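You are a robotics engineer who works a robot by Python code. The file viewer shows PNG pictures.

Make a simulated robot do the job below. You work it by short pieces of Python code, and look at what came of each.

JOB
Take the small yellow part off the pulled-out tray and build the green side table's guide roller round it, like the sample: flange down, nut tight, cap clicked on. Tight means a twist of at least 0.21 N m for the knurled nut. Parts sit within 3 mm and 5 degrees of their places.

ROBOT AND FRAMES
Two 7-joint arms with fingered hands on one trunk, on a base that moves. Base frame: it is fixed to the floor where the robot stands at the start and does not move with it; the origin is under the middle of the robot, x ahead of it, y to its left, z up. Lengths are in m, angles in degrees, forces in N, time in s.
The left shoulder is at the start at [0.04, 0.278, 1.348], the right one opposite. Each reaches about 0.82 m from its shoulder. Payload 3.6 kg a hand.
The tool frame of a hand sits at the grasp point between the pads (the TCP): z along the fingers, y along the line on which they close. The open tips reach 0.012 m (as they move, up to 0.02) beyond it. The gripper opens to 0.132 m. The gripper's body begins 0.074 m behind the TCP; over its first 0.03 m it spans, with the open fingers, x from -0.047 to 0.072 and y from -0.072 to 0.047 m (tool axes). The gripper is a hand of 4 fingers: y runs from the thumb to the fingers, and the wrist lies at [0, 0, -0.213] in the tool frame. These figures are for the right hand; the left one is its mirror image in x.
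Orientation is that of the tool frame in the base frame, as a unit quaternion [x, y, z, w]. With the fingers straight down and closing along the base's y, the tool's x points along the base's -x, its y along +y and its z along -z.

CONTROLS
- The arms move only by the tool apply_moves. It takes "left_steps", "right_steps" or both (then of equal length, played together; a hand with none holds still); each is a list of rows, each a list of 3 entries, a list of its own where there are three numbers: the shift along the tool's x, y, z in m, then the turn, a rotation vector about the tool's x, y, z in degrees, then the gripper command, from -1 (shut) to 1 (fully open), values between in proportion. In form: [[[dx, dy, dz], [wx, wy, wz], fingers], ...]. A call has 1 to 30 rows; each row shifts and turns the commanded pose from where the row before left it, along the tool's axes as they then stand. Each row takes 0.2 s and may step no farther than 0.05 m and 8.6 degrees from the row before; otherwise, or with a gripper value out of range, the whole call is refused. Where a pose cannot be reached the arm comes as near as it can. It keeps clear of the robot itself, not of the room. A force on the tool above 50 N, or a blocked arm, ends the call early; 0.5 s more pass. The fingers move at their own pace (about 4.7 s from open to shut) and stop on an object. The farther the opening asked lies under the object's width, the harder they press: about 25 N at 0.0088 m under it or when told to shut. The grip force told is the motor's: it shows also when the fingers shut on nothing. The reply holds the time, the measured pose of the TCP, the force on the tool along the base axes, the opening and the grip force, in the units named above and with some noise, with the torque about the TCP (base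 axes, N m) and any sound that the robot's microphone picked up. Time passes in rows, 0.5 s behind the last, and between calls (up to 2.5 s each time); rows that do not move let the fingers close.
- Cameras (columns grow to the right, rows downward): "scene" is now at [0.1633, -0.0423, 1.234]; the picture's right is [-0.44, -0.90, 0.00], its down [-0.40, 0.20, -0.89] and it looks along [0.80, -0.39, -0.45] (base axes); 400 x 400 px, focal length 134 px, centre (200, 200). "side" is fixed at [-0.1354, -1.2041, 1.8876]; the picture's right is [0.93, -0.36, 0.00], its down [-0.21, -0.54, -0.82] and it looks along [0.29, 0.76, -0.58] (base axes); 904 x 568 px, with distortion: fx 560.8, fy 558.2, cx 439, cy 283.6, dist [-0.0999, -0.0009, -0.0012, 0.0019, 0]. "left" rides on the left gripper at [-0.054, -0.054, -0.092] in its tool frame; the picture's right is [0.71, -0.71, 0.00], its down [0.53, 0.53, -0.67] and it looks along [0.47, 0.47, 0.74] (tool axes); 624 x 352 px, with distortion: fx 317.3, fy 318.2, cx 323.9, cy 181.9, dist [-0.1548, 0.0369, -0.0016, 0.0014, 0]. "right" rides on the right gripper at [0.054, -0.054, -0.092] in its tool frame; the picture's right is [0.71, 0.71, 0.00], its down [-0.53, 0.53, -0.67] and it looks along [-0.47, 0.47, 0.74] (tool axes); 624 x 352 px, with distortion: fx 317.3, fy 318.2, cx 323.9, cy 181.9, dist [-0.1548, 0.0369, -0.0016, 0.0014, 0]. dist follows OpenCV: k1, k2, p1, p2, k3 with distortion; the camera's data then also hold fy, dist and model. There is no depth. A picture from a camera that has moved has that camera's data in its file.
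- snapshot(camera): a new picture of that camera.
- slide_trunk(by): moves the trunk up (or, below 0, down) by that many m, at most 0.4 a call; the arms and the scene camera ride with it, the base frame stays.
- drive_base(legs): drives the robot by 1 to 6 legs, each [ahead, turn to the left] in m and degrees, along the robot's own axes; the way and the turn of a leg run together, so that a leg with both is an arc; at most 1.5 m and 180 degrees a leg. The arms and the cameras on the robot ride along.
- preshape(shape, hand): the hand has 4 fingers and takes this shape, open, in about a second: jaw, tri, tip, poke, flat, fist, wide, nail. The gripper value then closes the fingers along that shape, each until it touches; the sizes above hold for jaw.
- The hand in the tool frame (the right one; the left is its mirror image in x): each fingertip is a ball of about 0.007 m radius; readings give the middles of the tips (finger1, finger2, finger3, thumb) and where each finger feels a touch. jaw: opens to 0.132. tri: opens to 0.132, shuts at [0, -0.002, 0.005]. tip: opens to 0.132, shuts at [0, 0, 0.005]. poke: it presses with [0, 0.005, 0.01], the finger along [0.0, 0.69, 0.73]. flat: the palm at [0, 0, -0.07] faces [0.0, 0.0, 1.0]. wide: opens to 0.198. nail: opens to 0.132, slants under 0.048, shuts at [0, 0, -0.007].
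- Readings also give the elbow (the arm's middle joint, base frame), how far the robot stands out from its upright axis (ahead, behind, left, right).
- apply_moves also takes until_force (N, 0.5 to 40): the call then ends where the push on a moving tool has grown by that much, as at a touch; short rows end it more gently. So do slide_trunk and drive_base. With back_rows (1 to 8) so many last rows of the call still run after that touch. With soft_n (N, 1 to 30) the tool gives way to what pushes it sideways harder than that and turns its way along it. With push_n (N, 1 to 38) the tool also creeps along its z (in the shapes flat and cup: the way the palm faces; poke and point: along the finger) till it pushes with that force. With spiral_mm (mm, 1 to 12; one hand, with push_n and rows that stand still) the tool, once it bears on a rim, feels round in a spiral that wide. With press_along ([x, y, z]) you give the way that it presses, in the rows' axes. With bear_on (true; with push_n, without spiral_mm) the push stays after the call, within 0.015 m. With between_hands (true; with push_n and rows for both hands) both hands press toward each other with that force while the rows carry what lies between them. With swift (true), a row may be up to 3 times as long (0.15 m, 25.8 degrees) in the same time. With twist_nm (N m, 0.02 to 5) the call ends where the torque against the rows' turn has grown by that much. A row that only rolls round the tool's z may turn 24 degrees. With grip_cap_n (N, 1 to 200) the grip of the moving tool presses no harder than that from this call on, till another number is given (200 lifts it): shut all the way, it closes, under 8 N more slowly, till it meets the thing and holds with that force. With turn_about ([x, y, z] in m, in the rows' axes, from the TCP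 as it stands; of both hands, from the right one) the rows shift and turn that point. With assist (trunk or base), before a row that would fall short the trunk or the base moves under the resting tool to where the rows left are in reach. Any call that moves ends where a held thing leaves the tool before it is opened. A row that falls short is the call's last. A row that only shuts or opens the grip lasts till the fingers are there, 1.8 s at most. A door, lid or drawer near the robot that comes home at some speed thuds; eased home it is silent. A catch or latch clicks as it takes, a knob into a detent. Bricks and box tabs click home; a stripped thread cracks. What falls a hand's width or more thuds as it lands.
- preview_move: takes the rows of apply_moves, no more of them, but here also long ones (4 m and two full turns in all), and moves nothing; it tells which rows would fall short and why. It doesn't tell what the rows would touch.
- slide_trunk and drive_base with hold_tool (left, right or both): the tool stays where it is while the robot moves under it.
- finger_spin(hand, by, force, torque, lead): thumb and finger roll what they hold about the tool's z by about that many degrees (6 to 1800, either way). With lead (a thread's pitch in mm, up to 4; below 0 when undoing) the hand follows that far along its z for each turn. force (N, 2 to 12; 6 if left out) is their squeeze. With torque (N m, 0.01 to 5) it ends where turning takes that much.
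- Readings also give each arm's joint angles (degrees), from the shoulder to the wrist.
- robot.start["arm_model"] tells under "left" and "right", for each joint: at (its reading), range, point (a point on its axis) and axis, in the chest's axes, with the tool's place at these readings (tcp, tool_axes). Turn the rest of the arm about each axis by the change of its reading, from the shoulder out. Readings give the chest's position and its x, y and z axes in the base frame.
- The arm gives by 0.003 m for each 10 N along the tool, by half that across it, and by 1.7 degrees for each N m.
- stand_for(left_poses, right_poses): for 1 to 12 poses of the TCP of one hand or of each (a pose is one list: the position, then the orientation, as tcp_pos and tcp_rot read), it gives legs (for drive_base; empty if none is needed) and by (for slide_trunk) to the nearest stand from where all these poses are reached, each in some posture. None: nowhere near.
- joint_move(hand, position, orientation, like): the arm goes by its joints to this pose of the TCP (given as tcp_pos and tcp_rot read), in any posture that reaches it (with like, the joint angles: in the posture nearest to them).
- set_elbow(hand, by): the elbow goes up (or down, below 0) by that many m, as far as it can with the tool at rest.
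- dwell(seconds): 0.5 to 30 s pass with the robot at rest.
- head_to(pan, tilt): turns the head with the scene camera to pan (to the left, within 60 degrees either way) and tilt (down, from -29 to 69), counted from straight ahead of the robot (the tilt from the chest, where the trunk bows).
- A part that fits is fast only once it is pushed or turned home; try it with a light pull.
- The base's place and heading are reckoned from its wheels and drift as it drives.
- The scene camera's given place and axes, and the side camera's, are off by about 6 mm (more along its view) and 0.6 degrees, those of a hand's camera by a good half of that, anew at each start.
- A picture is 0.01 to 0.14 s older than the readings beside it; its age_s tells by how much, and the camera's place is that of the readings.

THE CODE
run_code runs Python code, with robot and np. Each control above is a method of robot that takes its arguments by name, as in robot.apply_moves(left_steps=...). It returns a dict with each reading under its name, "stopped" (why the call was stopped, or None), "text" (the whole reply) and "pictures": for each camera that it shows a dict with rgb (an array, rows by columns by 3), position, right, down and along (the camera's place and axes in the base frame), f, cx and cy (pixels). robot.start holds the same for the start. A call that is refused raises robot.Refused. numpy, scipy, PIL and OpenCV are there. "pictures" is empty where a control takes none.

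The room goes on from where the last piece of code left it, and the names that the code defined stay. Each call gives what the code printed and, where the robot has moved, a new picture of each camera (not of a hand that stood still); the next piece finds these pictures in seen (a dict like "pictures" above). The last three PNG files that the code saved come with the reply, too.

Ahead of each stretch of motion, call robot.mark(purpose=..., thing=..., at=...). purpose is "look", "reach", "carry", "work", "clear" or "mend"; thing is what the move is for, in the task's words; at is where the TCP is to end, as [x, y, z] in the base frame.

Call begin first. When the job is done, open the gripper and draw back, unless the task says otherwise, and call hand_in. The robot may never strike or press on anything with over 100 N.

Request:
begin()

```text
The code runs in /workdir/runs/start0.
t: 0.0
left_tcp_pos: [0.3748, 0.2526, 1.2709]
left_tcp_rot: [0.0, 1.0, 0.0, -0.001]
left_wrist_force: [0.6, -0.7, -0.5]
left_moment: [0.0, 0.02, -0.01]
left_finger_gap: 0.1319
left_grasp_force: 0.0
left_shape: jaw
left_fingertips: [[-0.0732, 0.0002, 0.0042], [-0.0002, 0.0729, 0.0054], [0.0735, -0.0004, 0.0051], [0.0001, -0.0729, 0.0053]]
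left_joint angles: [81.6, 69.0, -51.3, 117.2, -72.3, 104.8, -20.7]
left_elbow: [0.251, 0.5006, 1.4041]
right_tcp_pos: [0.4094, -0.0878, 1.3083]
right_tcp_rot: [0.0, 1.0, 0.0, 0.0]
right_wrist_force: [0.1, 0.6, 0.6]
right_moment: [0.02, 0.01, 0.02]
right_finger_gap: 0.1319
right_grasp_force: 0.0
right_shape: jaw
right_fingertips: [[0.0724, 0.0003, 0.0051], [0.0007, 0.0725, 0.0052], [-0.0724, -0.0003, 0.0048], [-0.0004, -0.0732, 0.005]]
right_joint angles: [112.1, 45.2, -79.4, 95.7, 117.4, -91.6, -16.0]
right_elbow: [0.3029, -0.3592, 1.5019]
trunk travel left (down, up): [-0.607, 0.069]
robot x, y, heading: [0.0018, 0.0003, -0.1]
stands out: [0.49, 0.253, 0.569, 0.418]
chest position: [0.002, -0.0005, 1.3305]
chest axes: [[1.0, -0.0001, -0.0021], [0.0001, 1.0, 0.0], [0.0021, 0.0, 1.0]]
head pan, tilt: [-25.9, 26.6]
at 0 s; pictures: scene, right, left, side
```

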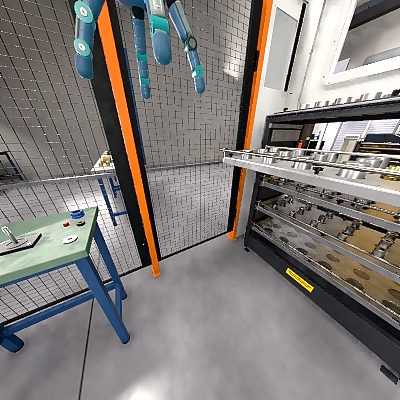

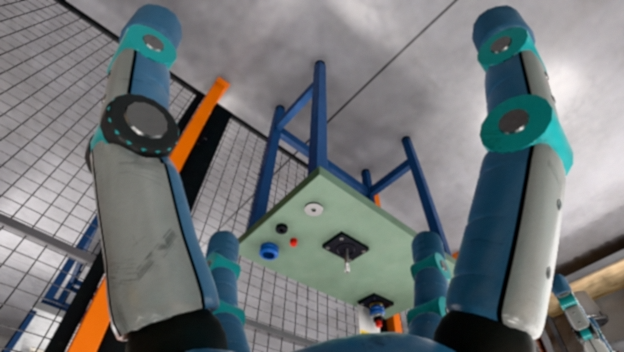

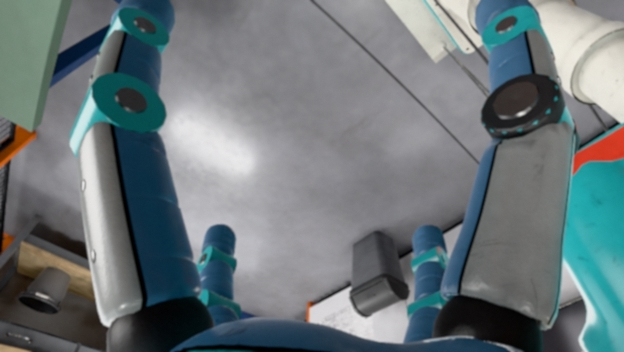

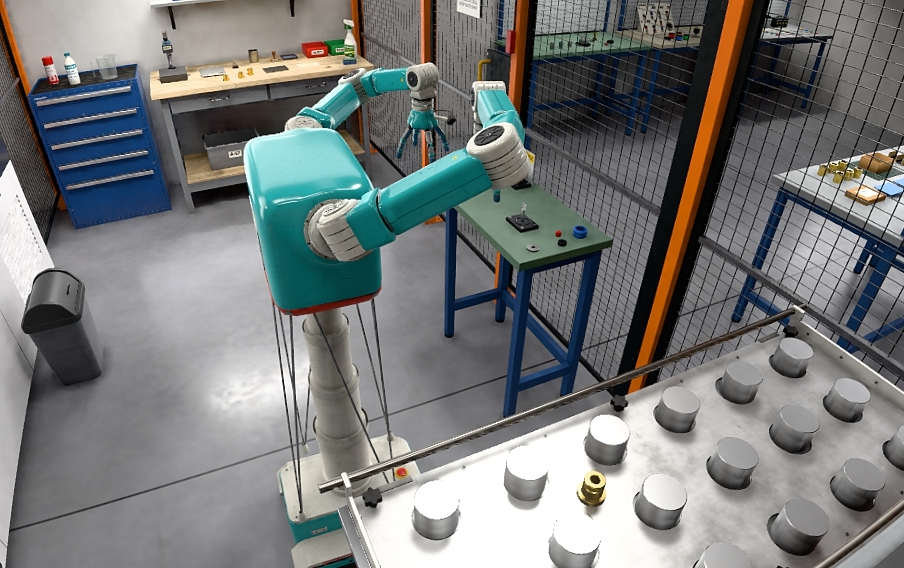

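```python
from PIL import Image
import cv2, json
S=robot.start
print(S.keys())
for k,v in S['pictures'].items():
    print(k,{a:(b if a!='rgb' else b.shape) for a,b in v.items()})
print(S['arm_model'])
def crop(p,box,s,name):
    im=Image.fromarray(p['rgb'] if isinstance(p,dict) else p).crop(box)
    im=im.resize((int(im.width*s),int(im.height*s)),Image.BICUBIC); im.save(name)
crop(S['pictures']['side'],(450,150,630,290),6,'a.png')
crop(S['pictures']['right'],(230,160,450,340),5,'b.png')
crop(S['pictures']['side'],(540,430,660,540),8,'c.png')
```

```text
dict_keys(['stopped', 'text', 't', 'left_tcp_pos', 'left_tcp_rot', 'left_wrist_force', 'left_moment', 'left_finger_gap', 'left_grasp_force', 'left_shape', 'left_fingertips', 'left_joint angles', 'left_elbow', 'right_tcp_pos', 'right_tcp_rot', 'right_wrist_force', 'right_moment', 'right_finger_gap', 'right_grasp_force', 'right_shape', 'right_fingertips', 'right_joint angles', 'right_elbow', 'trunk travel left (down, up)', 'robot x, y, heading', 'stands out', 'chest position', 'chest axes', 'head pan, tilt', 'pictures', 'arm_model'])
scene {'position': array([ 0.1633, -0.0423,  1.234 ]), 'right': array([-4.363e-01, -8.998e-01,  4.000e-04]), 'down': array([-0.4042,  0.1956, -0.8935]), 'along': array([ 0.8039, -0.39  , -0.449 ]), 'f': 134.0, 'cx': 200.0, 'cy': 200.0, 'age_s': 0.047, 'rgb': (400, 400, 3)}
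right {'position': array([ 0.3568, -0.1424,  1.4016]), 'right': array([-7.055e-01,  7.087e-01,  4.000e-04]), 'down': array([0.5271, 0.5243, 0.6688]), 'along': array([ 0.4738,  0.472 , -0.7434]), 'f': 317.3, 'cx': 323.9, 'cy': 181.9, 'fy': 318.2, 'dist': array([-0.1548,  0.0369, -0.0016,  0.0014,  0.    ]), 'model': 'radial', 'age_s': 0.033, 'rgb': (352, 624, 3)}
left {'position': array([0.4304, 0.1996, 1.363 ]), 'right': array([-7.059e-01, -7.083e-01,  1.000e-04]), 'down': array([-0.5271,  0.5253,  0.668 ]), 'along': array([-0.4733,  0.4715, -0.7441]), 'f': 317.3, 'cx': 323.9, 'cy': 181.9, 'fy': 318.2, 'dist': array([-0.1548,  0.0369, -0.0016,  0.0014,  0.    ]), 'model': 'radial', 'age_s': 0.027, 'rgb': (352, 624, 3)}
side {'position': array([-0.1354, -1.2041,  1.8876]), 'right': array([ 0.9335, -0.3586,  0.    ]), 'down': array([-0.2077, -0.5406, -0.8152]), 'along': array([ 0.2923,  0.761 , -0.5791]), 'f': 560.8, 'cx': 439.0, 'cy': 283.6, 'fy': 558.2, 'dist': array([-0.0999, -0.0009, -0.0012,  0.0019,  0.    ]), 'model': 'radial', 'age_s': 0.1, 'rgb': (568, 904, 3)}
{'left': {'at': [81.59, 68.99, -51.31, 117.21, -72.27, 104.78, -20.67], 'range': [[-66.0, 170.0], [-23.0, 147.0], [-147.0, 147.0], [2.0, 144.0], [-164.0, 164.0], [-115.0, 115.0], [-172.0, 172.0]], 'point': [[0.0188, 0.2145, 0.0015], [0.0387, 0.2775, 0.0179], [0.096, 0.3503, 0.0316], [0.2499, 0.5021, 0.0742], [0.3065, 0.4306, 0.1064], [0.3733, 0.2535, 0.1565], [0.3734, 0.2535, 0.1015]], 'axis': [[0.0003, -0.9553, -0.2955], [0.1454, -0.2924, 0.9452], [-0.6116, -0.7775, -0.1464], [0.3727, -0.1199, -0.9202], [-0.341, 0.9045, -0.2559], [0.9355, 0.3532, 0.0019], [-0.0021, 0.0002, 1.0]], 'slides': [False, False, False, False, False, False, False], 'tcp': [0.3737, 0.2535, -0.0563], 'tool_axes': [[-1.0, -0.0002, -0.0021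], [-0.0002, 1.0, -0.0002], [0.0021, -0.0002, -1.0]]}, 'right': {'at': [112.12, 45.23, -79.36, 95.68, 117.42, -91.56, -16.0], 'range': [[-66.0, 170.0], [-23.0, 147.0], [-147.0, 147.0], [2.0, 144.0], [-164.0, 164.0], [-115.0, 115.0], [-172.0, 172.0]], 'point': [[0.0188, -0.2146, 0.0015], [0.0374, -0.2745, 0.028], [0.1139, -0.3073, 0.0707], [0.3029, -0.3568, 0.1727], [0.353, -0.2757, 0.1888], [0.407, -0.0876, 0.1942], [0.4071, -0.0875, 0.1392]], 'axis': [[-0.0003, -0.9553, 0.2955], [0.3773, -0.2737, -0.8847], [0.8173, -0.3509, 0.4571], [-0.4512, 0.1037, 0.8864], [0.2757, 0.9609, 0.0279], [0.9612, -0.2758, 0.002], [0.0022, 0.0002, -1.0]], 'slides': [False, False, False, False, False, False, False], 'tcp': [0.4075, -0.0875, -0.0186], 'tool_axes': [[-1.0, 0.0003, -0.0022], [0.0003, 1.0, 0.0002], [0.0022, 0.0002, -1.0]]}}
at 0 s; pictures: a.png, b.png, c.png
```

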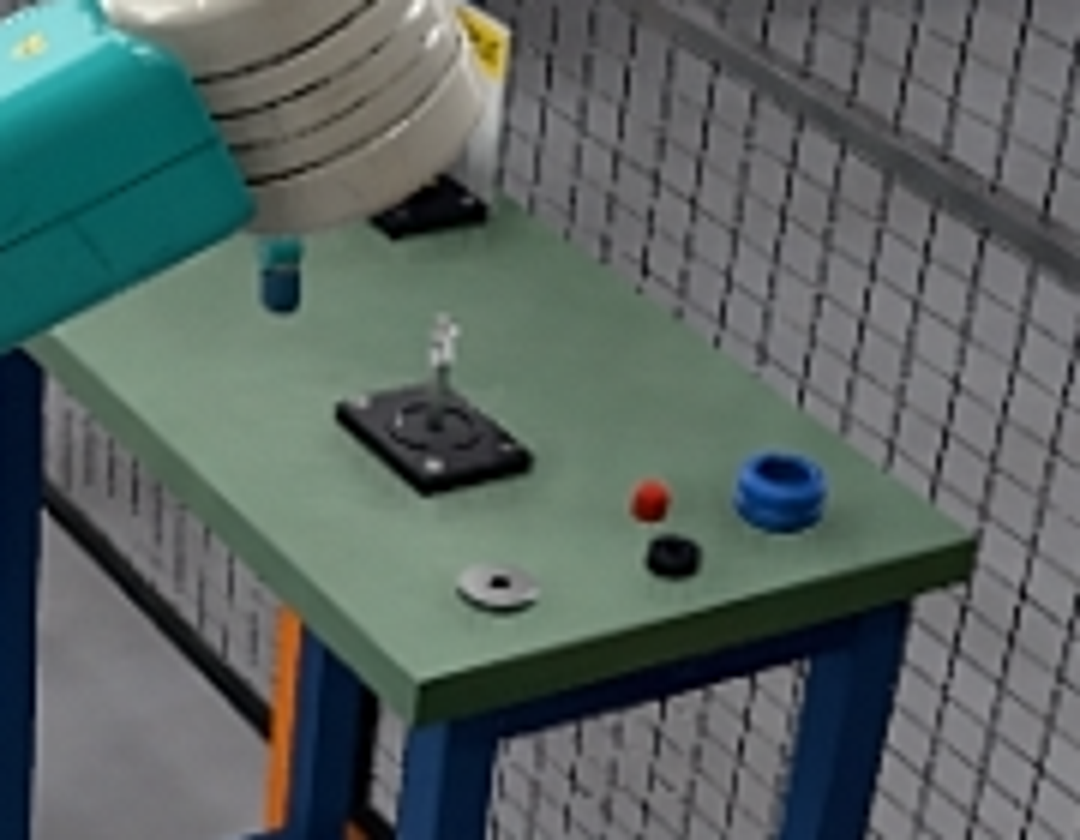

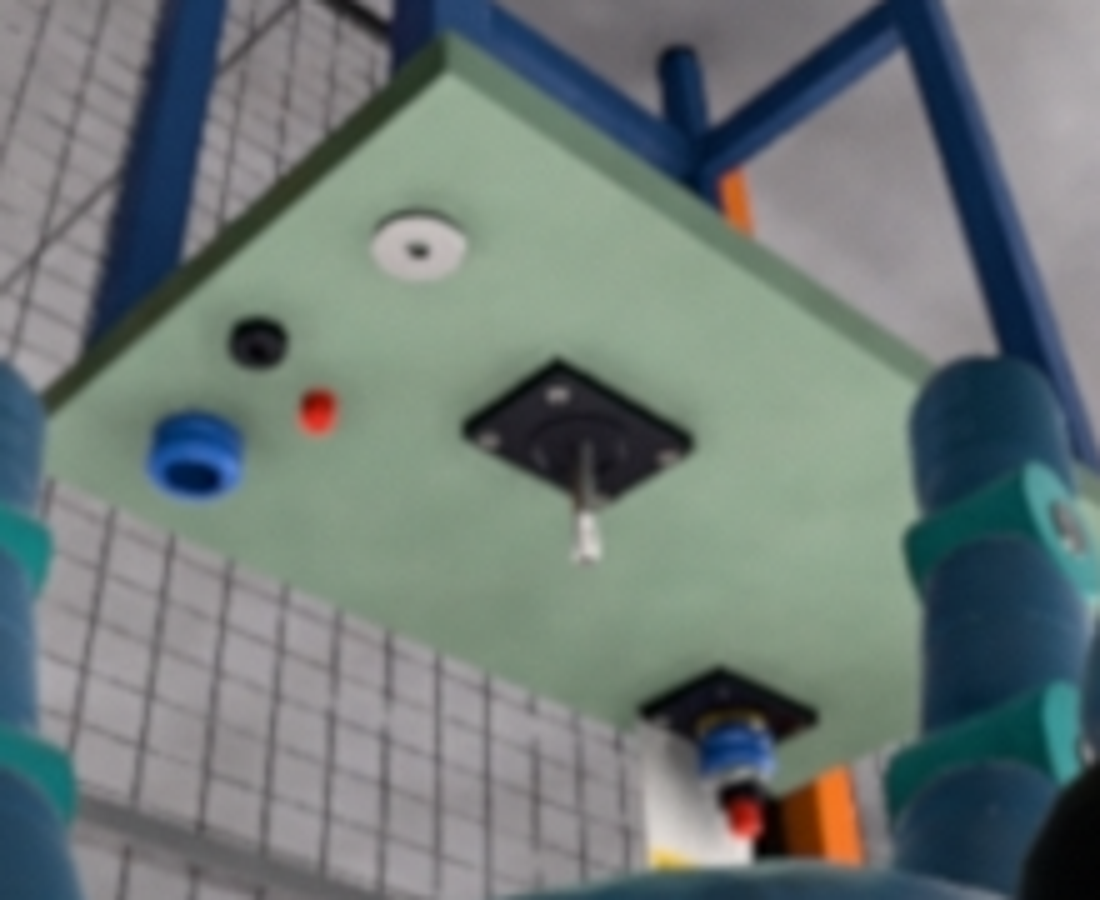

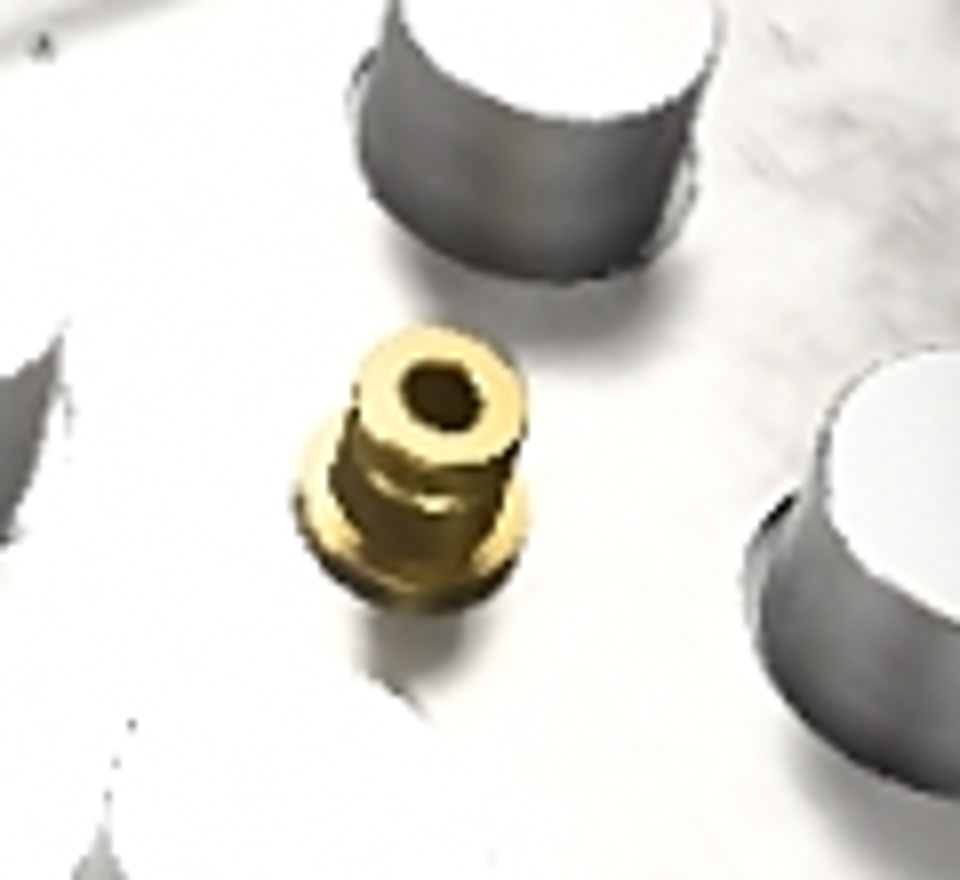

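```python
from scipy.spatial.transform import Rotation as Rot
from scipy.optimize import least_squares
np.set_printoptions(precision=4,suppress=True,linewidth=160)
def KD(p):
    K=np.array([[p['f'],0,p['cx']],[0,p.get('fy',p['f']),p['cy']],[0,0,1.]])
    return K,np.array(p.get('dist',np.zeros(5)),float)
def Rc(p):
    M=np.array([p['right'],p['down'],p['along']],float).T
    u,s,vt=np.linalg.svd(M); return u@vt
def ray(p,uv):
    K,D=KD(p)
    n=cv2.undistortPointsIter(np.array([[uv]],float),K,D,None,None,(cv2.TERM_CRITERIA_COUNT|cv2.TERM_CRITERIA_EPS,100,1e-10))[0,0]
    d=Rc(p)@np.array([n[0],n[1],1]); return np.array(p['position'],float),d/np.linalg.norm(d)
def proj(p,X):
    K,D=KD(p); X=np.atleast_2d(X).astype(float)
    Xc=(X-p['position'])@Rc(p)
    return cv2.projectPoints(Xc,np.zeros(3),np.zeros(3),K,D)[0][:,0]
def onz(p,uv,z):
    o,d=ray(p,uv); return o+d*(z-o[2])/d[2]
def tri(*obs):
    A=np.zeros((3,3));b=np.zeros(3);rs=[ray(p,uv) for p,uv in obs]
    for o,d in rs:
        M=np.eye(3)-np.outer(d,d);A+=M;b+=M@o
    X=np.linalg.solve(A,b)
    return X,[round(float(np.linalg.norm(np.cross(X-o,d))),4) for o,d in rs]
P0=S['pictures']
a=lambda x,y:(450+x/6-.5,150+y/6-.5)
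b=lambda x,y:(230+x/5-.5,160+y/5-.5)
for n,pa,pb in [('corner',(416,685),(447,72)),('corner2',(976,538),(46,424)),('washer',(499,583),(418,250)),('nut',(674,548),(258,350)),('cap',(650,492),(318,420)),('roller',(781,470),(194,475)),('studtop',(444,318),(587,557)),('studbase',(437,425),(585,445)),('platec',(425,480),(557,372))]:
    print(n,*tri((P0['side'],a(*pa)),(P0['right'],b(*pb))))
crop(P0['scene'],(200,90,400,230),6,'a.png')
crop(P0['side'],(300,280,904,568),2,'b.png')
for z in [1.0,1.05,1.1,1.15,1.2]:
    print(z,onz(P0['side'],(591.5,492.5),z))
```

```text
corner [0.6978 0.1884 0.8393] [0.0068, 0.0068]
corner2 [1.0976 0.2236 0.8239] [0.0056, 0.0056]
washer [0.782  0.2489 0.8553] [0.0064, 0.0064]
nut [0.8886 0.233  0.8665] [0.0061, 0.0061]
cap [0.9061 0.2904 0.871 ] [0.0067, 0.0067]
roller [0.9765 0.2608 0.8881] [0.0061, 0.0061]
studtop [0.8147 0.4003 0.9512] [0.0049, 0.0049]
studbase [0.8326 0.426  0.8589] [0.0044, 0.0044]
platec [0.7919 0.3613 0.8632] [0.0069, 0.0069]
1.0 [ 0.3346 -0.7517  1.    ]
1.05 [ 0.3081 -0.7772  1.05  ]
1.1 [ 0.2816 -0.8026  1.1   ]
1.15 [ 0.2552 -0.8281  1.15  ]
1.2 [ 0.2287 -0.8536  1.2   ]
at 0 s; pictures: a.png, b.png
```

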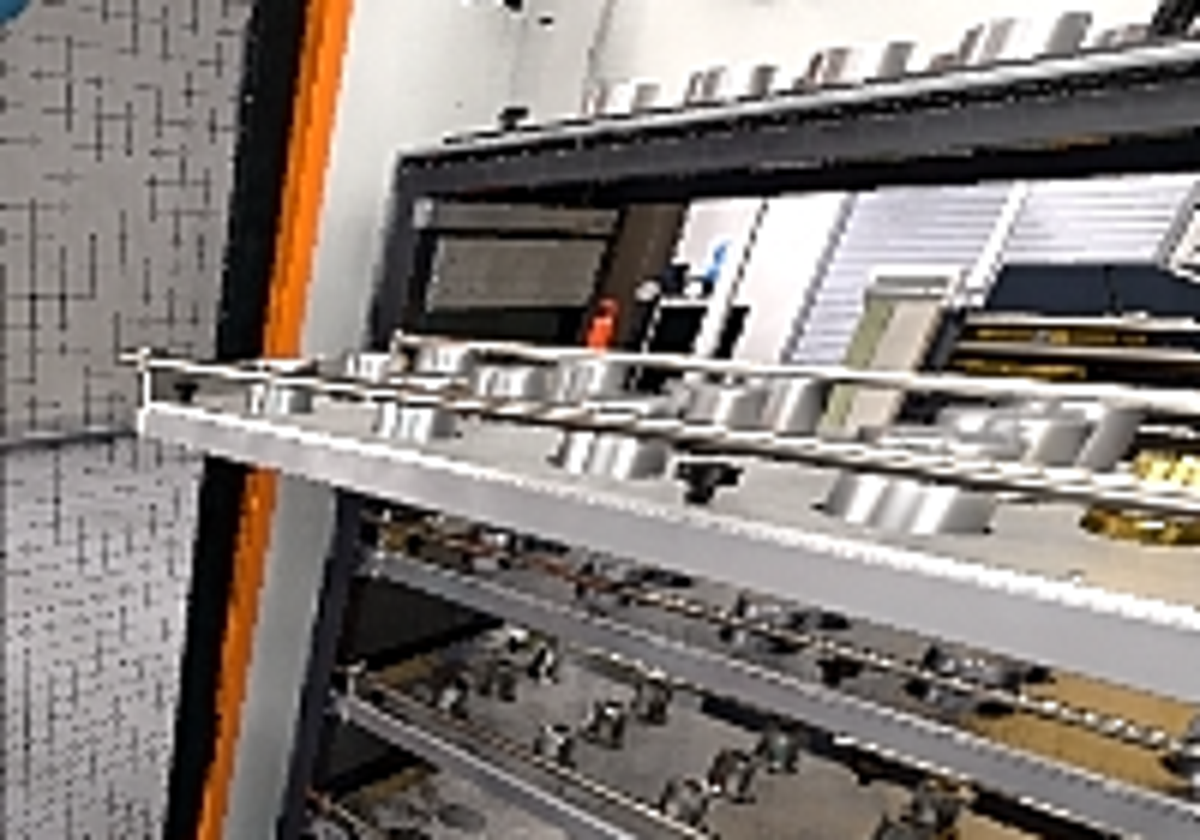

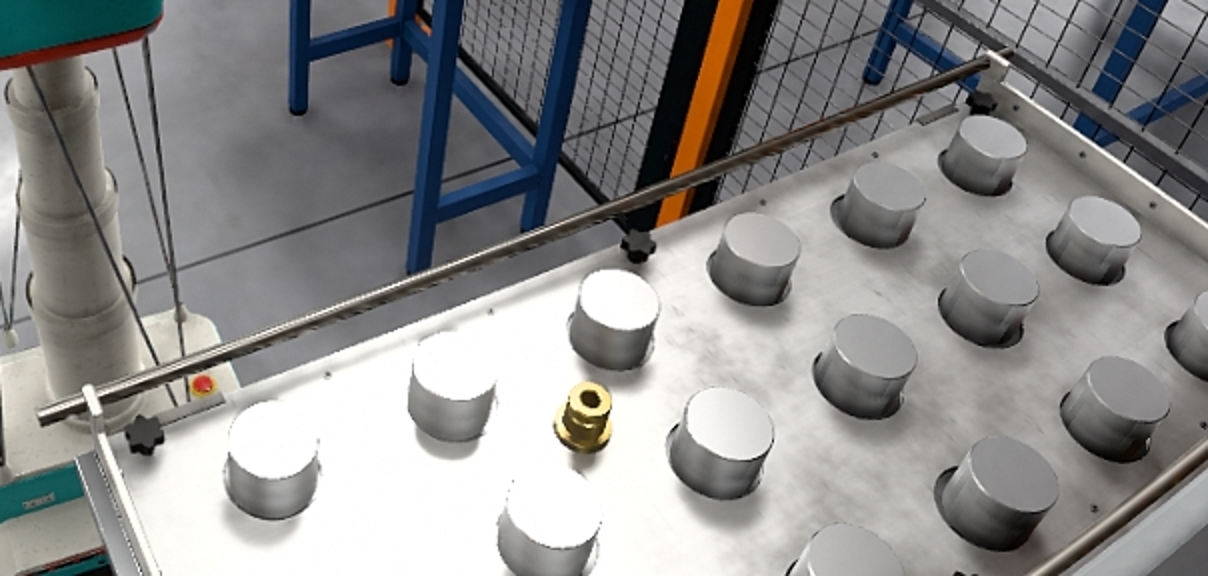

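```python
sc=lambda x,y:(200+x/6-.5,90+y/6-.5)
sd=lambda x,y:(300+x/2-.5,280+y/2-.5)
for n,pa,pb in [('railend',(1011,53),(122,357)),('knobfar',(982,100),(186,389)),('knobmid',(638,243),(708,472)),('bushflange',(584,427),(1165,528)),('cyl3top',(618,300),(935,435)),('cyl3base',(611,338),(910,510)),('cylfar top',(991,138),(285,365))]:
    print(n,*tri((P0['side'],sd(*pa)),(P0['scene'],sc(*pb))))
import inspect
print([m for m in dir(robot) if not m.startswith('_')])
r=robot.snapshot(camera='side'); print(r.keys()); print(r['text'])
```

```text
railend [ 0.9946 -0.5982  1.1331] [0.0005, 0.0005]
knobfar [ 0.9182 -0.6322  1.1085] [0.0043, 0.0043]
knobmid [ 0.4269 -0.6629  1.1155] [0.002, 0.002]
bushflange [ 0.2742 -0.8066  1.1037] [0.0044, 0.0044]
cyl3top [ 0.354  -0.73    1.1438] [0.0, 0.0]
cyl3base [ 0.3511 -0.7364  1.1005] [0.001, 0.001]
cylfar top [ 0.8416 -0.6997  1.1362] [0.0022, 0.0022]
['Refused', 'start']
dict_keys(['stopped', 'text', 'taken', 'pictures'])
taken
at 0 s; pictures: none, as the robot has not moved
```

```python
def Rdown(yaw):  # fingers down, hand turned by yaw about the vertical
    return Rot.from_euler('z',yaw,degrees=True)*Rot.from_quat([0,1,0,0])
def gcmd(gap): return float(np.clip(gap/0.132*2-1,-1,1))
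def rows_from(poses,grips,p0,R0):
    rows=[];p,R=np.array(p0,float),R0
    for (q,Q),g in zip(poses,grips):
        rows.append([R.inv().apply(q-p).tolist(),(R.inv()*Q).as_rotvec(degrees=True).tolist(),float(g)]);p,R=np.array(q,float),Q
    return rows
p0=np.array(S['right_tcp_pos']);R0=Rot.from_quat(S['right_tcp_rot'])
for yaw in [0,-45,-90]:
    ps=[(np.array([0.42,-0.45,1.28]),Rdown(yaw/2)),(np.array([0.278,-0.805,1.22]),Rdown(yaw)),(np.array([0.278,-0.805,1.125]),Rdown(yaw))]
    r=robot.preview_move(right_steps=rows_from(ps,[0,0,0],p0,R0)); print(yaw,r['text']); print(r.keys())
# base outline
for uv in [(400,436),(278,468),(291,527),(421,470)]:
    print(uv,[onz(P0['side'],uv,z)[:2] for z in (0.2,0.3,0.35)])
for uv in [(508,418),(565,400),(450,336),(499,321),(632,395),(545,350)]:
    print(uv,onz(P0['side'],uv,0))
crop(P0['side'],(250,400,450,568),5,'a.png')
```

```text
0 every row is in reach
right fingertips at the last pose, as now bent (base frame): [[0.205, -0.805, 1.122], [0.277, -0.733, 1.122], [0.349, -0.805, 1.122], [0.277, -0.878, 1.122]]
dict_keys(['stopped', 'text', 'every row is in reach', 'right fingertips at the last pose, as now bent (base frame)', 'pictures'])
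-45 every row is in reach
right fingertips at the last pose, as now bent (base frame): [[0.226, -0.754, 1.122], [0.328, -0.754, 1.122], [0.328, -0.856, 1.122], [0.226, -0.856, 1.122]]
dict_keys(['stopped', 'text', 'every row is in reach', 'right fingertips at the last pose, as now bent (base frame)', 'pictures'])
-90 every row is in reach
right fingertips at the last pose, as now bent (base frame): [[0.277, -0.733, 1.122], [0.349, -0.805, 1.122], [0.277, -0.877, 1.122], [0.204, -0.805, 1.122]]
dict_keys(['stopped', 'text', 'every row is in reach', 'right fingertips at the last pose, as now bent (base frame)', 'pictures'])
(400, 436) [array([0.2203, 0.1338]), array([0.1992, 0.0545]), array([0.1887, 0.0149])]
(278, 468) [array([-0.2386,  0.1458]), array([-0.2325,  0.0658]), array([-0.2294,  0.0258])]
(291, 527) [array([-0.2345, -0.1057]), array([-0.2286, -0.1708]), array([-0.2257, -0.2033])]
(421, 470) [array([ 0.2426, -0.0397]), array([ 0.2202, -0.1087]), array([ 0.209 , -0.1432])]
(508, 418) [ 0.7331  0.2181 -0.    ]
(565, 400) [1.0213 0.2187 0.    ]
(450, 336) [0.7026 0.82   0.    ]
(499, 321) [ 0.9914  0.8398 -0.    ]
(632, 395) [1.3254 0.1296 0.    ]
(545, 350) [1.1051 0.5488 0.    ]
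at 0 s; pictures: scene, side, a.png
```

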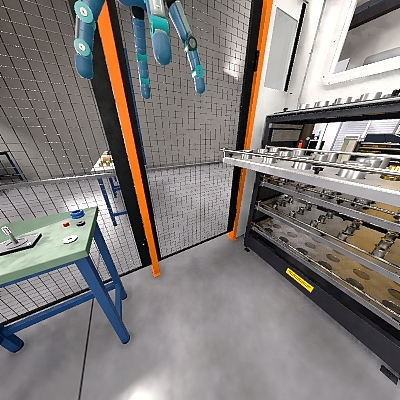

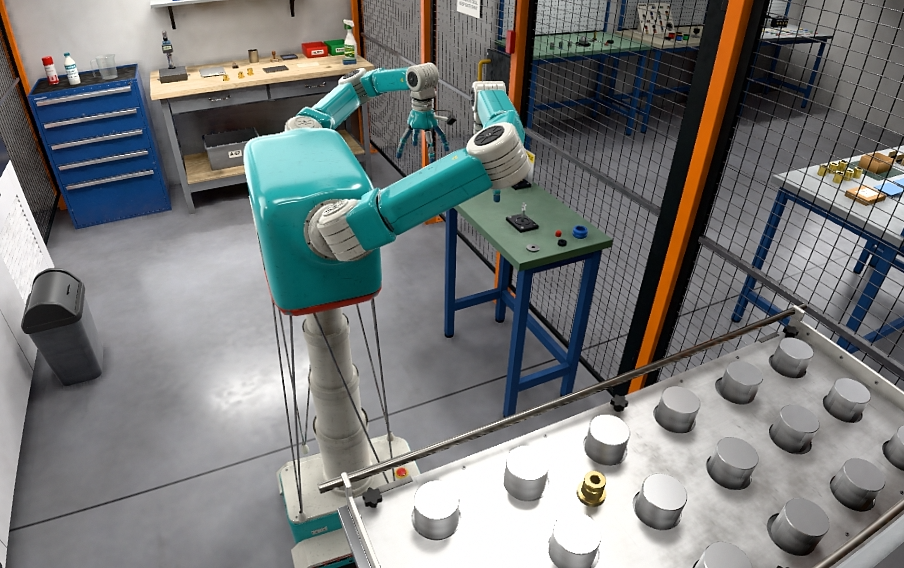

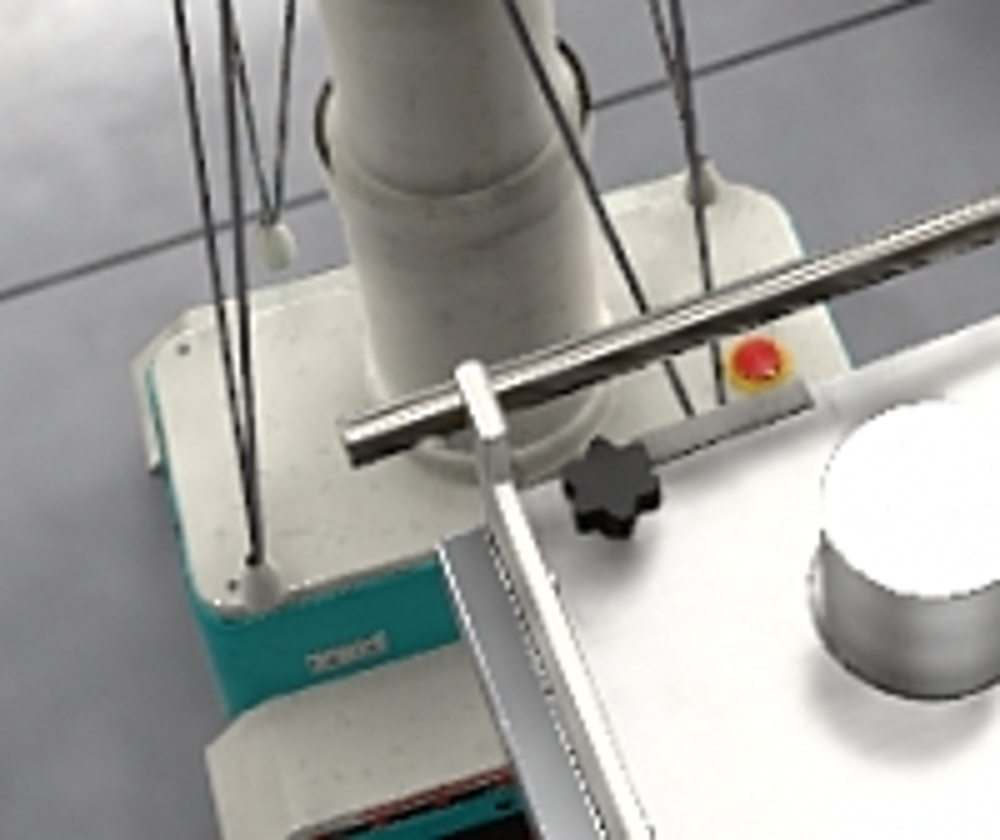

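```python
from scipy.spatial.transform import Slerp
from scipy.interpolate import splprep, splev
LOG=[];PIC={}
last=S
def show(r,keys=('t','stopped','right_tcp_pos','right_tcp_rot','right_wrist_force','right_moment','right_finger_gap','right_grasp_force','right_fingertips','right_joint angles')):
    print('\n'.join(l for l in r['text'].split('\n') if not l.startswith('left_') and not l.startswith('chest axes') and not l.startswith('head')))
def rec(r):
    global last
    last=r;LOG.append(r);return r
def snap(cam='right',n=8):
    ps=[robot.snapshot(camera=cam)['pictures'][cam] for i in range(n)]
    p=dict(ps[0])
    for k in ('position','right','down','along'): p[k]=np.mean([q[k] for q in ps],0)
    p['sd']=np.std([q['position'] for q in ps],0)
    p['f32']=np.mean([q['rgb'].astype(np.float32) for q in ps],0)
    p['noise']=float(np.std(ps[0]['rgb'].astype(float)-ps[-1]['rgb']))
    p['rgb']=p['f32'].round().astype(np.uint8)
    p['tcp']=np.array(last['right_tcp_pos']);p['rot']=np.array(last['right_tcp_rot']);p['tips']=np.array(last['right_fingertips'])
    return p
def bez(ctrl,t):
    P=[np.array(c,float) for c in ctrl]
    while len(P)>1: P=[(1-t)*P[i]+t*P[i+1] for i in range(len(P)-1)]
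    return P[0]
def path(p0,R0,ctrl,R1,step=0.045,nmin=3,astep=7.5):
    ts=np.linspace(0,1,400);C=np.array([bez([p0]+list(ctrl),t) for t in ts])
    s=np.r_[0,np.cumsum(np.linalg.norm(np.diff(C,axis=0),axis=1))];L=s[-1]
    ang=np.degrees((R0.inv()*R1).magnitude())
    n=nmin
    while True:
        k=np.arange(n)+.5;m=min(3.5,n/2);w=np.minimum(1,np.minimum(k,n-k)/m);w/=w.sum()
        if w.max()*L<=step and w.max()*ang<=astep: break
        n+=1
    u=np.clip(np.cumsum(w),0,1);sl=Slerp([0,1],Rot.concatenate([R0,R1]))
    return [(np.array([np.interp(x*L,s,C[:,j]) for j in range(3)]),sl(x)) for x in u]
PIC['start']=snap();print(PIC['start']['sd'],PIC['start']['noise'],PIC['start']['position'])
PIC['side0']=snap('side');PIC['scene0']=snap('scene')
tgt=np.array([0.278,-0.805,1.205])
ps=path(p0,R0,[(0.30,-0.74,1.30),tgt],Rdown(-60))
rows=rows_from(ps,[gcmd(0.064)]*len(ps),p0,R0);print(len(rows))
pv=robot.preview_move(right_steps=rows);print(pv['text'])
if 'every row is in reach' in pv['text']:
    robot.mark(purpose='reach',thing='small yellow part',at=[0.278,-0.805,1.135])
    show(rec(robot.apply_moves(right_steps=rows)))
    PIC['b1']=snap();PIC['side1']=snap('side')
```

```text
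[0. 0. 0.] 3.188124863292476 [ 0.3568 -0.1424  1.4016]
21
every row is in reach
right fingertips at the last pose, as now bent (base frame): [[0.242, -0.743, 1.202], [0.34, -0.769, 1.202], [0.314, -0.867, 1.202], [0.215, -0.842, 1.202]]
t: 5.2
right_tcp_pos: [0.2791, -0.8046, 1.2065]
right_tcp_rot: [0.5, 0.866, 0.0, -0.002]
right_wrist_force: [-0.4, -1.0, -0.2]
right_moment: [-0.03, -0.01, -0.02]
right_finger_gap: 0.0636
right_grasp_force: 0.0
right_shape: jaw
right_fingertips: [[0.0395, -0.0001, 0.0044], [-0.0003, 0.0379, 0.005], [-0.0385, -0.0003, 0.0049], [-0.0001, -0.0391, 0.0044]]
right_joint angles: [79.8, 100.7, -102.4, 40.1, 118.9, -87.4, -77.4]
right_elbow: [0.1027, -0.5765, 1.4202]
right joints allow a turn about the tool's z of: [250.0, -90.0]
trunk travel left (down, up): [-0.607, 0.069]
robot x, y, heading: [0.0018, 0.0003, -0.1]
stands out: [0.457, 0.253, 0.569, 0.867]
chest position: [0.0017, -0.0005, 1.3304]
at 5 s; pictures: scene, right, side
```

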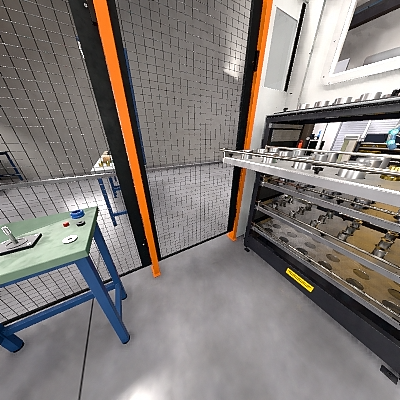

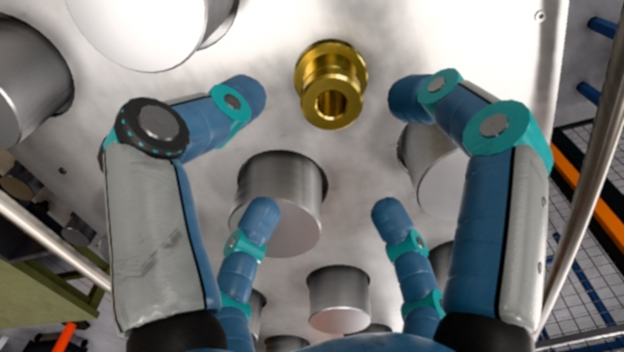

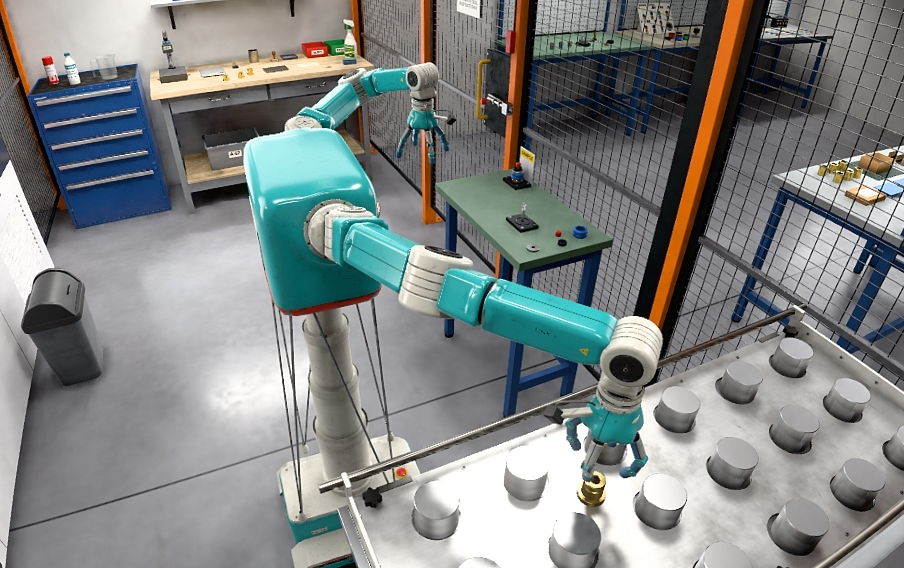

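```python
crop(PIC['b1'],(280,25,385,145),8,'a.png')
crop(PIC['side1'],(485,135,605,265),8,'b.png')
crop(PIC['side1'],(530,380,670,520),7,'c.png')
for k in ['start','b1']:
    p=PIC[k];R=Rot.from_quat(p['rot'])
    print(R.inv().apply(p['position']-p['tcp']),(R.inv().as_matrix()@Rc(p)).T, p['age_s'])
print(last['right_tcp_rot'],last['right_tcp_pos'])
```

```text
[ 0.0526 -0.0546 -0.0933] [[ 0.7055  0.7087 -0.0004]
 [-0.5271  0.5243 -0.6688]
 [-0.4738  0.472   0.7434]] 0.033
[ 0.0538 -0.0542 -0.0923] [[ 0.7073  0.7069 -0.0009]
 [-0.5257  0.5251 -0.6692]
 [-0.4726  0.4738  0.7431]] 0.025
[0.5, 0.866, 0.0, -0.002] [0.2791, -0.8046, 1.2065]
at 5 s; pictures: a.png, b.png, c.png
```

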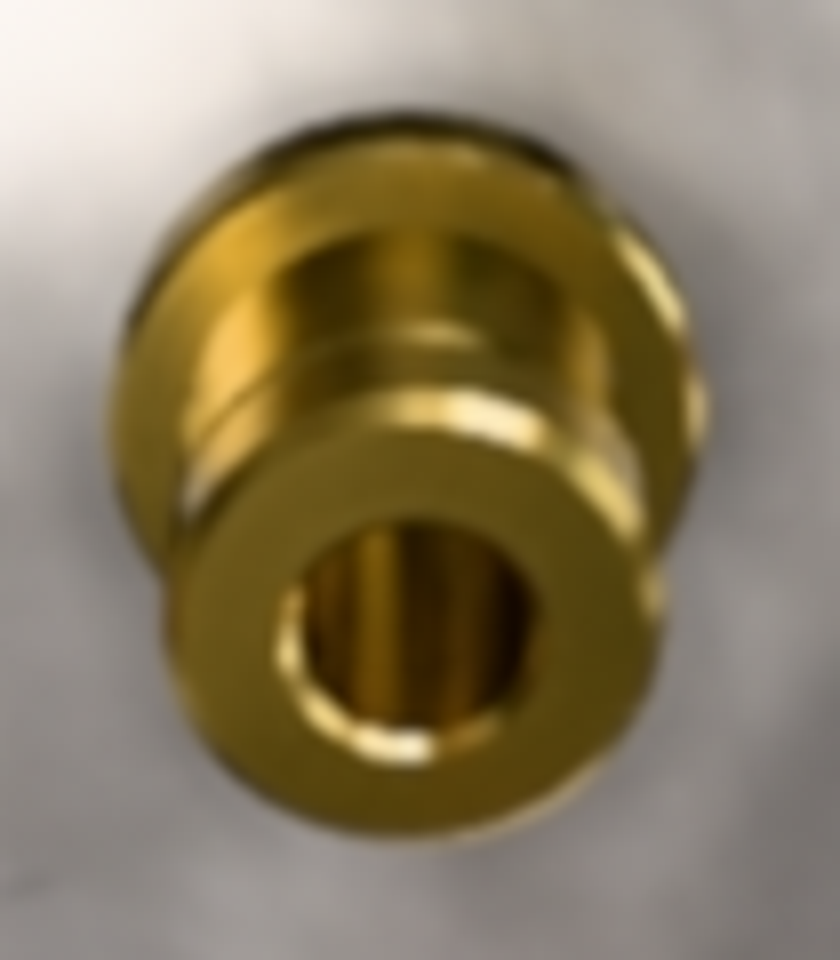

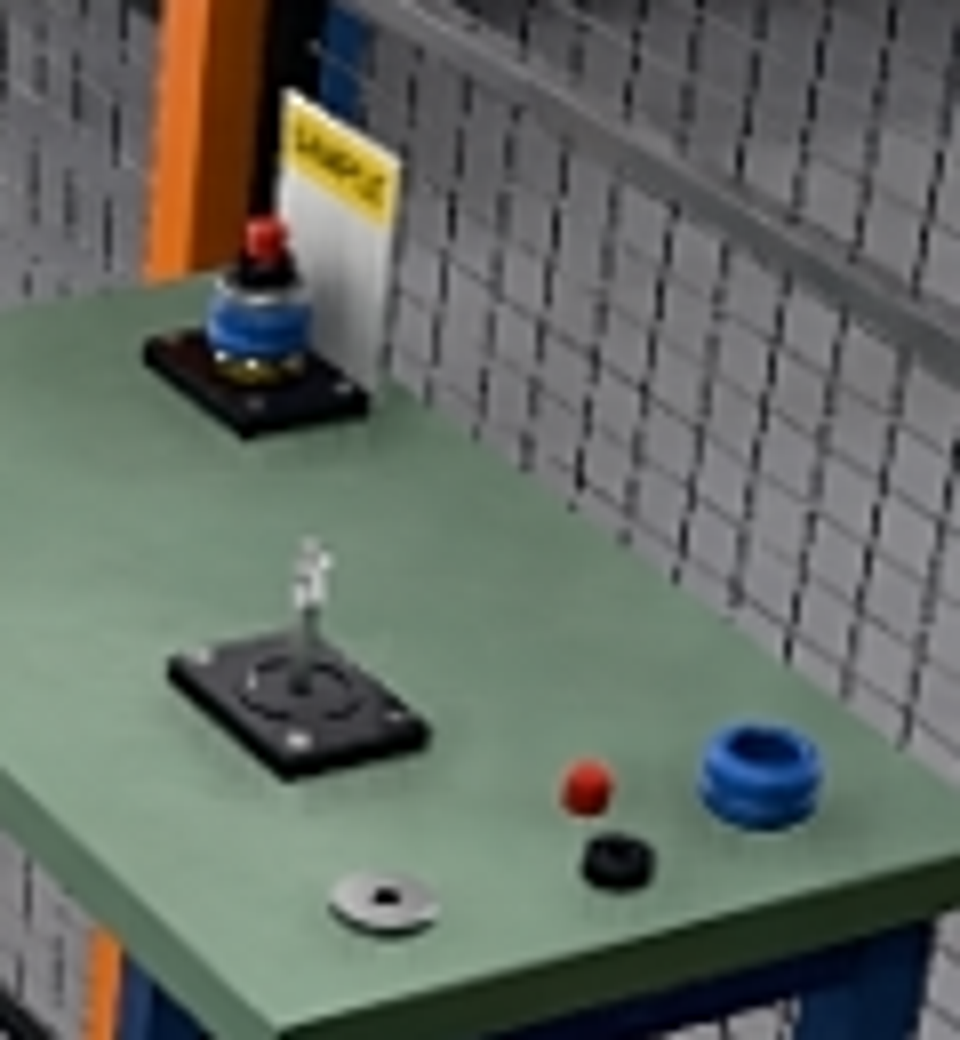

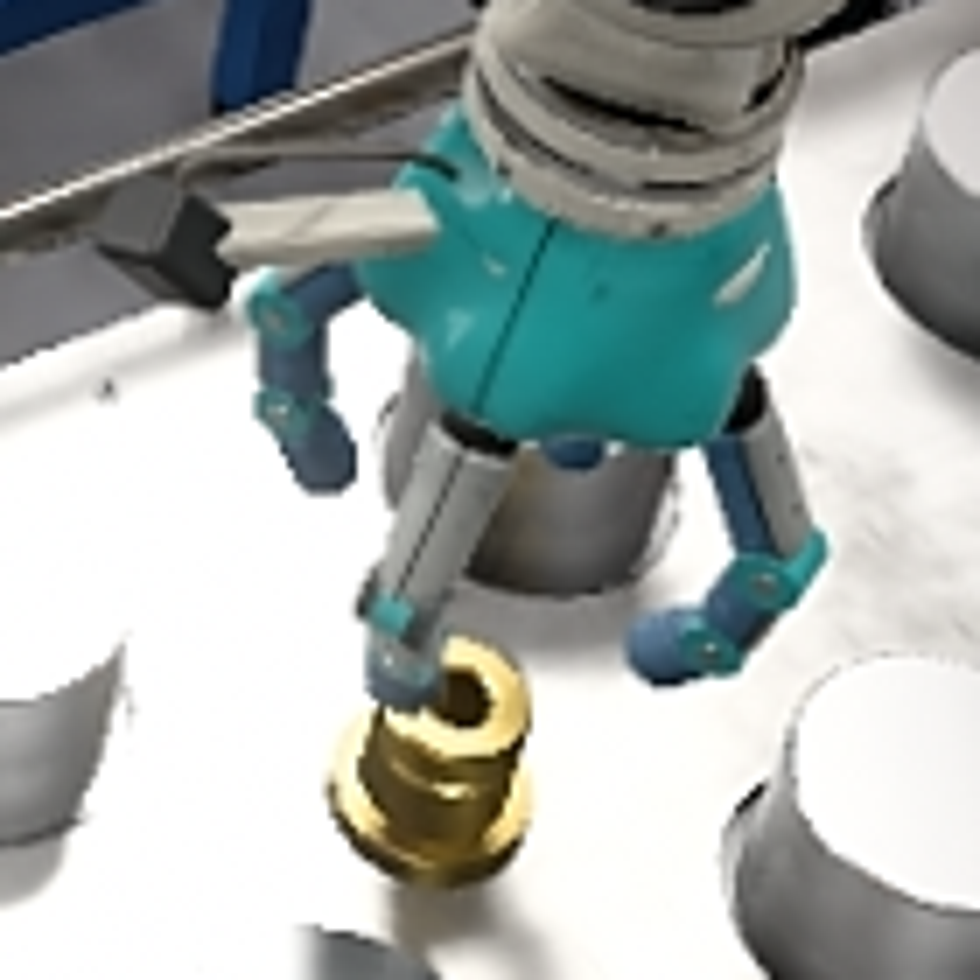

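```python
from scipy.ndimage import map_coordinates, gaussian_filter1d
def sample(p,X):
    uv=proj(p,X);im=p.get('f32',p['rgb'].astype(np.float32))
    return np.stack([map_coordinates(im[...,c],[uv[:,1],uv[:,0]],order=3 if len(uv)<50000 else 1,mode='nearest') for c in range(3)],-1)
def rect(p,c,half,n=800):
    # top-down view of plane z=c[2]; x to the right, y up
    g=(np.arange(n)+.5)/n*2*half-half
    X,Y=np.meshgrid(c[0]+g,c[1]-g)
    uv=proj(p,np.c_[X.ravel(),Y.ravel(),np.full(n*n,c[2])]).reshape(n,n,2).astype(np.float32)
    return cv2.remap(p['rgb'],uv[...,0],uv[...,1],cv2.INTER_CUBIC)
def circ(c,r,a0=0,a1=360,n=90):
    t=np.radians(np.linspace(a0,a1,n));return np.c_[c[0]+r*np.cos(t),c[1]+r*np.sin(t),np.full(n,c[2])]
def fitc(p,c,r,w=0.0015,arcs=((0,360),),it=3,chan=None,fixr=False):
    c=np.array(c,float)
    for k in range(it):
        T=np.radians(np.concatenate([np.arange(a0,a1,3) for a0,a1 in arcs]));s=np.linspace(-w,w,61)
        X=np.stack([c[0]+np.outer(np.cos(T),r+s),c[1]+np.outer(np.sin(T),r+s),np.full((len(T),61),c[2])],-1)
        V=sample(p,X.reshape(-1,3)).reshape(len(T),61,3)
        G=np.gradient(gaussian_filter1d(V,2,axis=1),axis=1)
        G=np.linalg.norm(G,axis=2) if chan is None else G@np.array(chan,float)
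        j=G[:,3:-3].argmax(1)+3;E=X[np.arange(len(T)),j]
        if fixr:
            f=least_squares(lambda q:np.hypot(E[:,0]-q[0],E[:,1]-q[1])-r,[c[0],c[1]],loss='cauchy',f_scale=w/8,x_scale=1e-3,gtol=1e-14);c[:2]=f.x
        else:
            f=least_squares(lambda q:np.hypot(E[:,0]-q[0],E[:,1]-q[1])-q[2],[c[0],c[1],r],loss='cauchy',f_scale=w/8,x_scale=1e-3,gtol=1e-14)
            c[:2]=f.x[:2];r=f.x[2]
    return c,r,float(np.median(np.abs(f.fun))),E
def circ_pts(p,uvs,z):
    E=np.array([onz(p,uv,z) for uv in uvs]);A=np.c_[2*E[:,:2],np.ones(len(E))]
    q=np.linalg.lstsq(A,(E[:,:2]**2).sum(1),rcond=None)[0]
    return np.array([q[0],q[1],z]),float(np.sqrt(q[2]+q[0]**2+q[1]**2))
def overlay(p,curves,box,s,name,gamma=1):
    im=(255*(p['rgb']/255.)**gamma).astype(np.uint8)
    im=np.array(Image.fromarray(im).crop(box).resize((int((box[2]-box[0])*s),int((box[3]-box[1])*s)),Image.BICUBIC))
    cols=[(255,0,0),(0,255,0),(0,255,255),(255,0,255),(255,255,0),(255,255,255)]
    for i,X in enumerate(curves):
        for u,v in (proj(p,X)+.5-np.array(box[:2]))*s:
            cv2.circle(im,(int(round(u)),int(round(v))),1 if len(np.atleast_2d(X))>8 else 3,cols[i%6],-1)
    Image.fromarray(im).save(name)
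def cz(box,s): return lambda x,y:(box[0]+x/s-.5,box[1]+y/s-.5)
A=cz((280,25),8);C=cz((540,430),8)
top_r=[A(*q) for q in [(165,610),(410,842),(664,610),(225,765),(590,772)]]
top_s=[C(*q) for q in [(353,395),(440,324),(527,400),(445,468)]]
fl_r=[A(*q) for q in [(108,420),(410,135),(710,410),(160,580),(665,560),(200,215)]]
fl_s=[C(*q) for q in [(297,480),(531,505),(410,585),(335,418)]]
for z in [1.13,1.135,1.14,1.145,1.15]:
    print('top',circ_pts(PIC['b1'],top_r,z),circ_pts(P0['side'],top_s,z))
for z in [1.095,1.10,1.105,1.11,1.115]:
    print('fl',circ_pts(PIC['b1'],fl_r,z),circ_pts(P0['side'],fl_s,z))
p=PIC['b1'];tips=p['tcp']+Rot.from_quat(p['rot']).apply(p['tips'])
def ball(p,c,r=0.007):
    d=c-p['position'];d/=np.linalg.norm(d);e=np.cross(d,[0,0,1.]);e/=np.linalg.norm(e);f=np.cross(d,e);t=np.linspace(0,2*np.pi,60)
    return c+r*(np.outer(np.cos(t),e)+np.outer(np.sin(t),f))
overlay(p,[ball(p,t) for t in tips],(190,50,470,260),4,'a.png')
overlay(PIC['side1'],[ball(PIC['side1'],t) for t in tips],(530,380,670,520),7,'b.png')
```

```text
top (array([ 0.2928, -0.8038,  1.13  ]), 0.018371739084102938) (array([ 0.284 , -0.7981,  1.13  ]), 0.017269754324317335)
top (array([ 0.2903, -0.8033,  1.135 ]), 0.017828517940249162) (array([ 0.2813, -0.8008,  1.135 ]), 0.017155777593019807)
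top (array([ 0.2877, -0.8027,  1.14  ]), 0.017285296796452743) (array([ 0.2785, -0.8034,  1.14  ]), 0.01704180086172019)
top (array([ 0.2851, -0.8022,  1.145 ]), 0.01674207565263305) (array([ 0.2757, -0.8061,  1.145 ]), 0.016927824130454523)
top (array([ 0.2825, -0.8016,  1.15  ]), 0.016198854508798027) (array([ 0.273 , -0.8088,  1.15  ]), 0.01681384739916076)
fl (array([ 0.293 , -0.8036,  1.095 ]), 0.025447787388203576) (array([ 0.2857, -0.7975,  1.095 ]), 0.022999992264541535)
fl (array([ 0.2908, -0.8032,  1.1   ]), 0.02482437270450205) (array([ 0.2831, -0.8001,  1.1   ]), 0.022854900211372056)
fl (array([ 0.2887, -0.8027,  1.105 ]), 0.02420095802080833) (array([ 0.2804, -0.8026,  1.105 ]), 0.022709808158221573)
fl (array([ 0.2865, -0.8023,  1.11  ]), 0.023577543337137158) (array([ 0.2778, -0.8052,  1.11  ]), 0.022564716105087982)
fl (array([ 0.2844, -0.8019,  1.115 ]), 0.022954128653439588) (array([ 0.2751, -0.8078,  1.115 ]), 0.022419624051936954)
at 5 s; pictures: a.png, b.png
```

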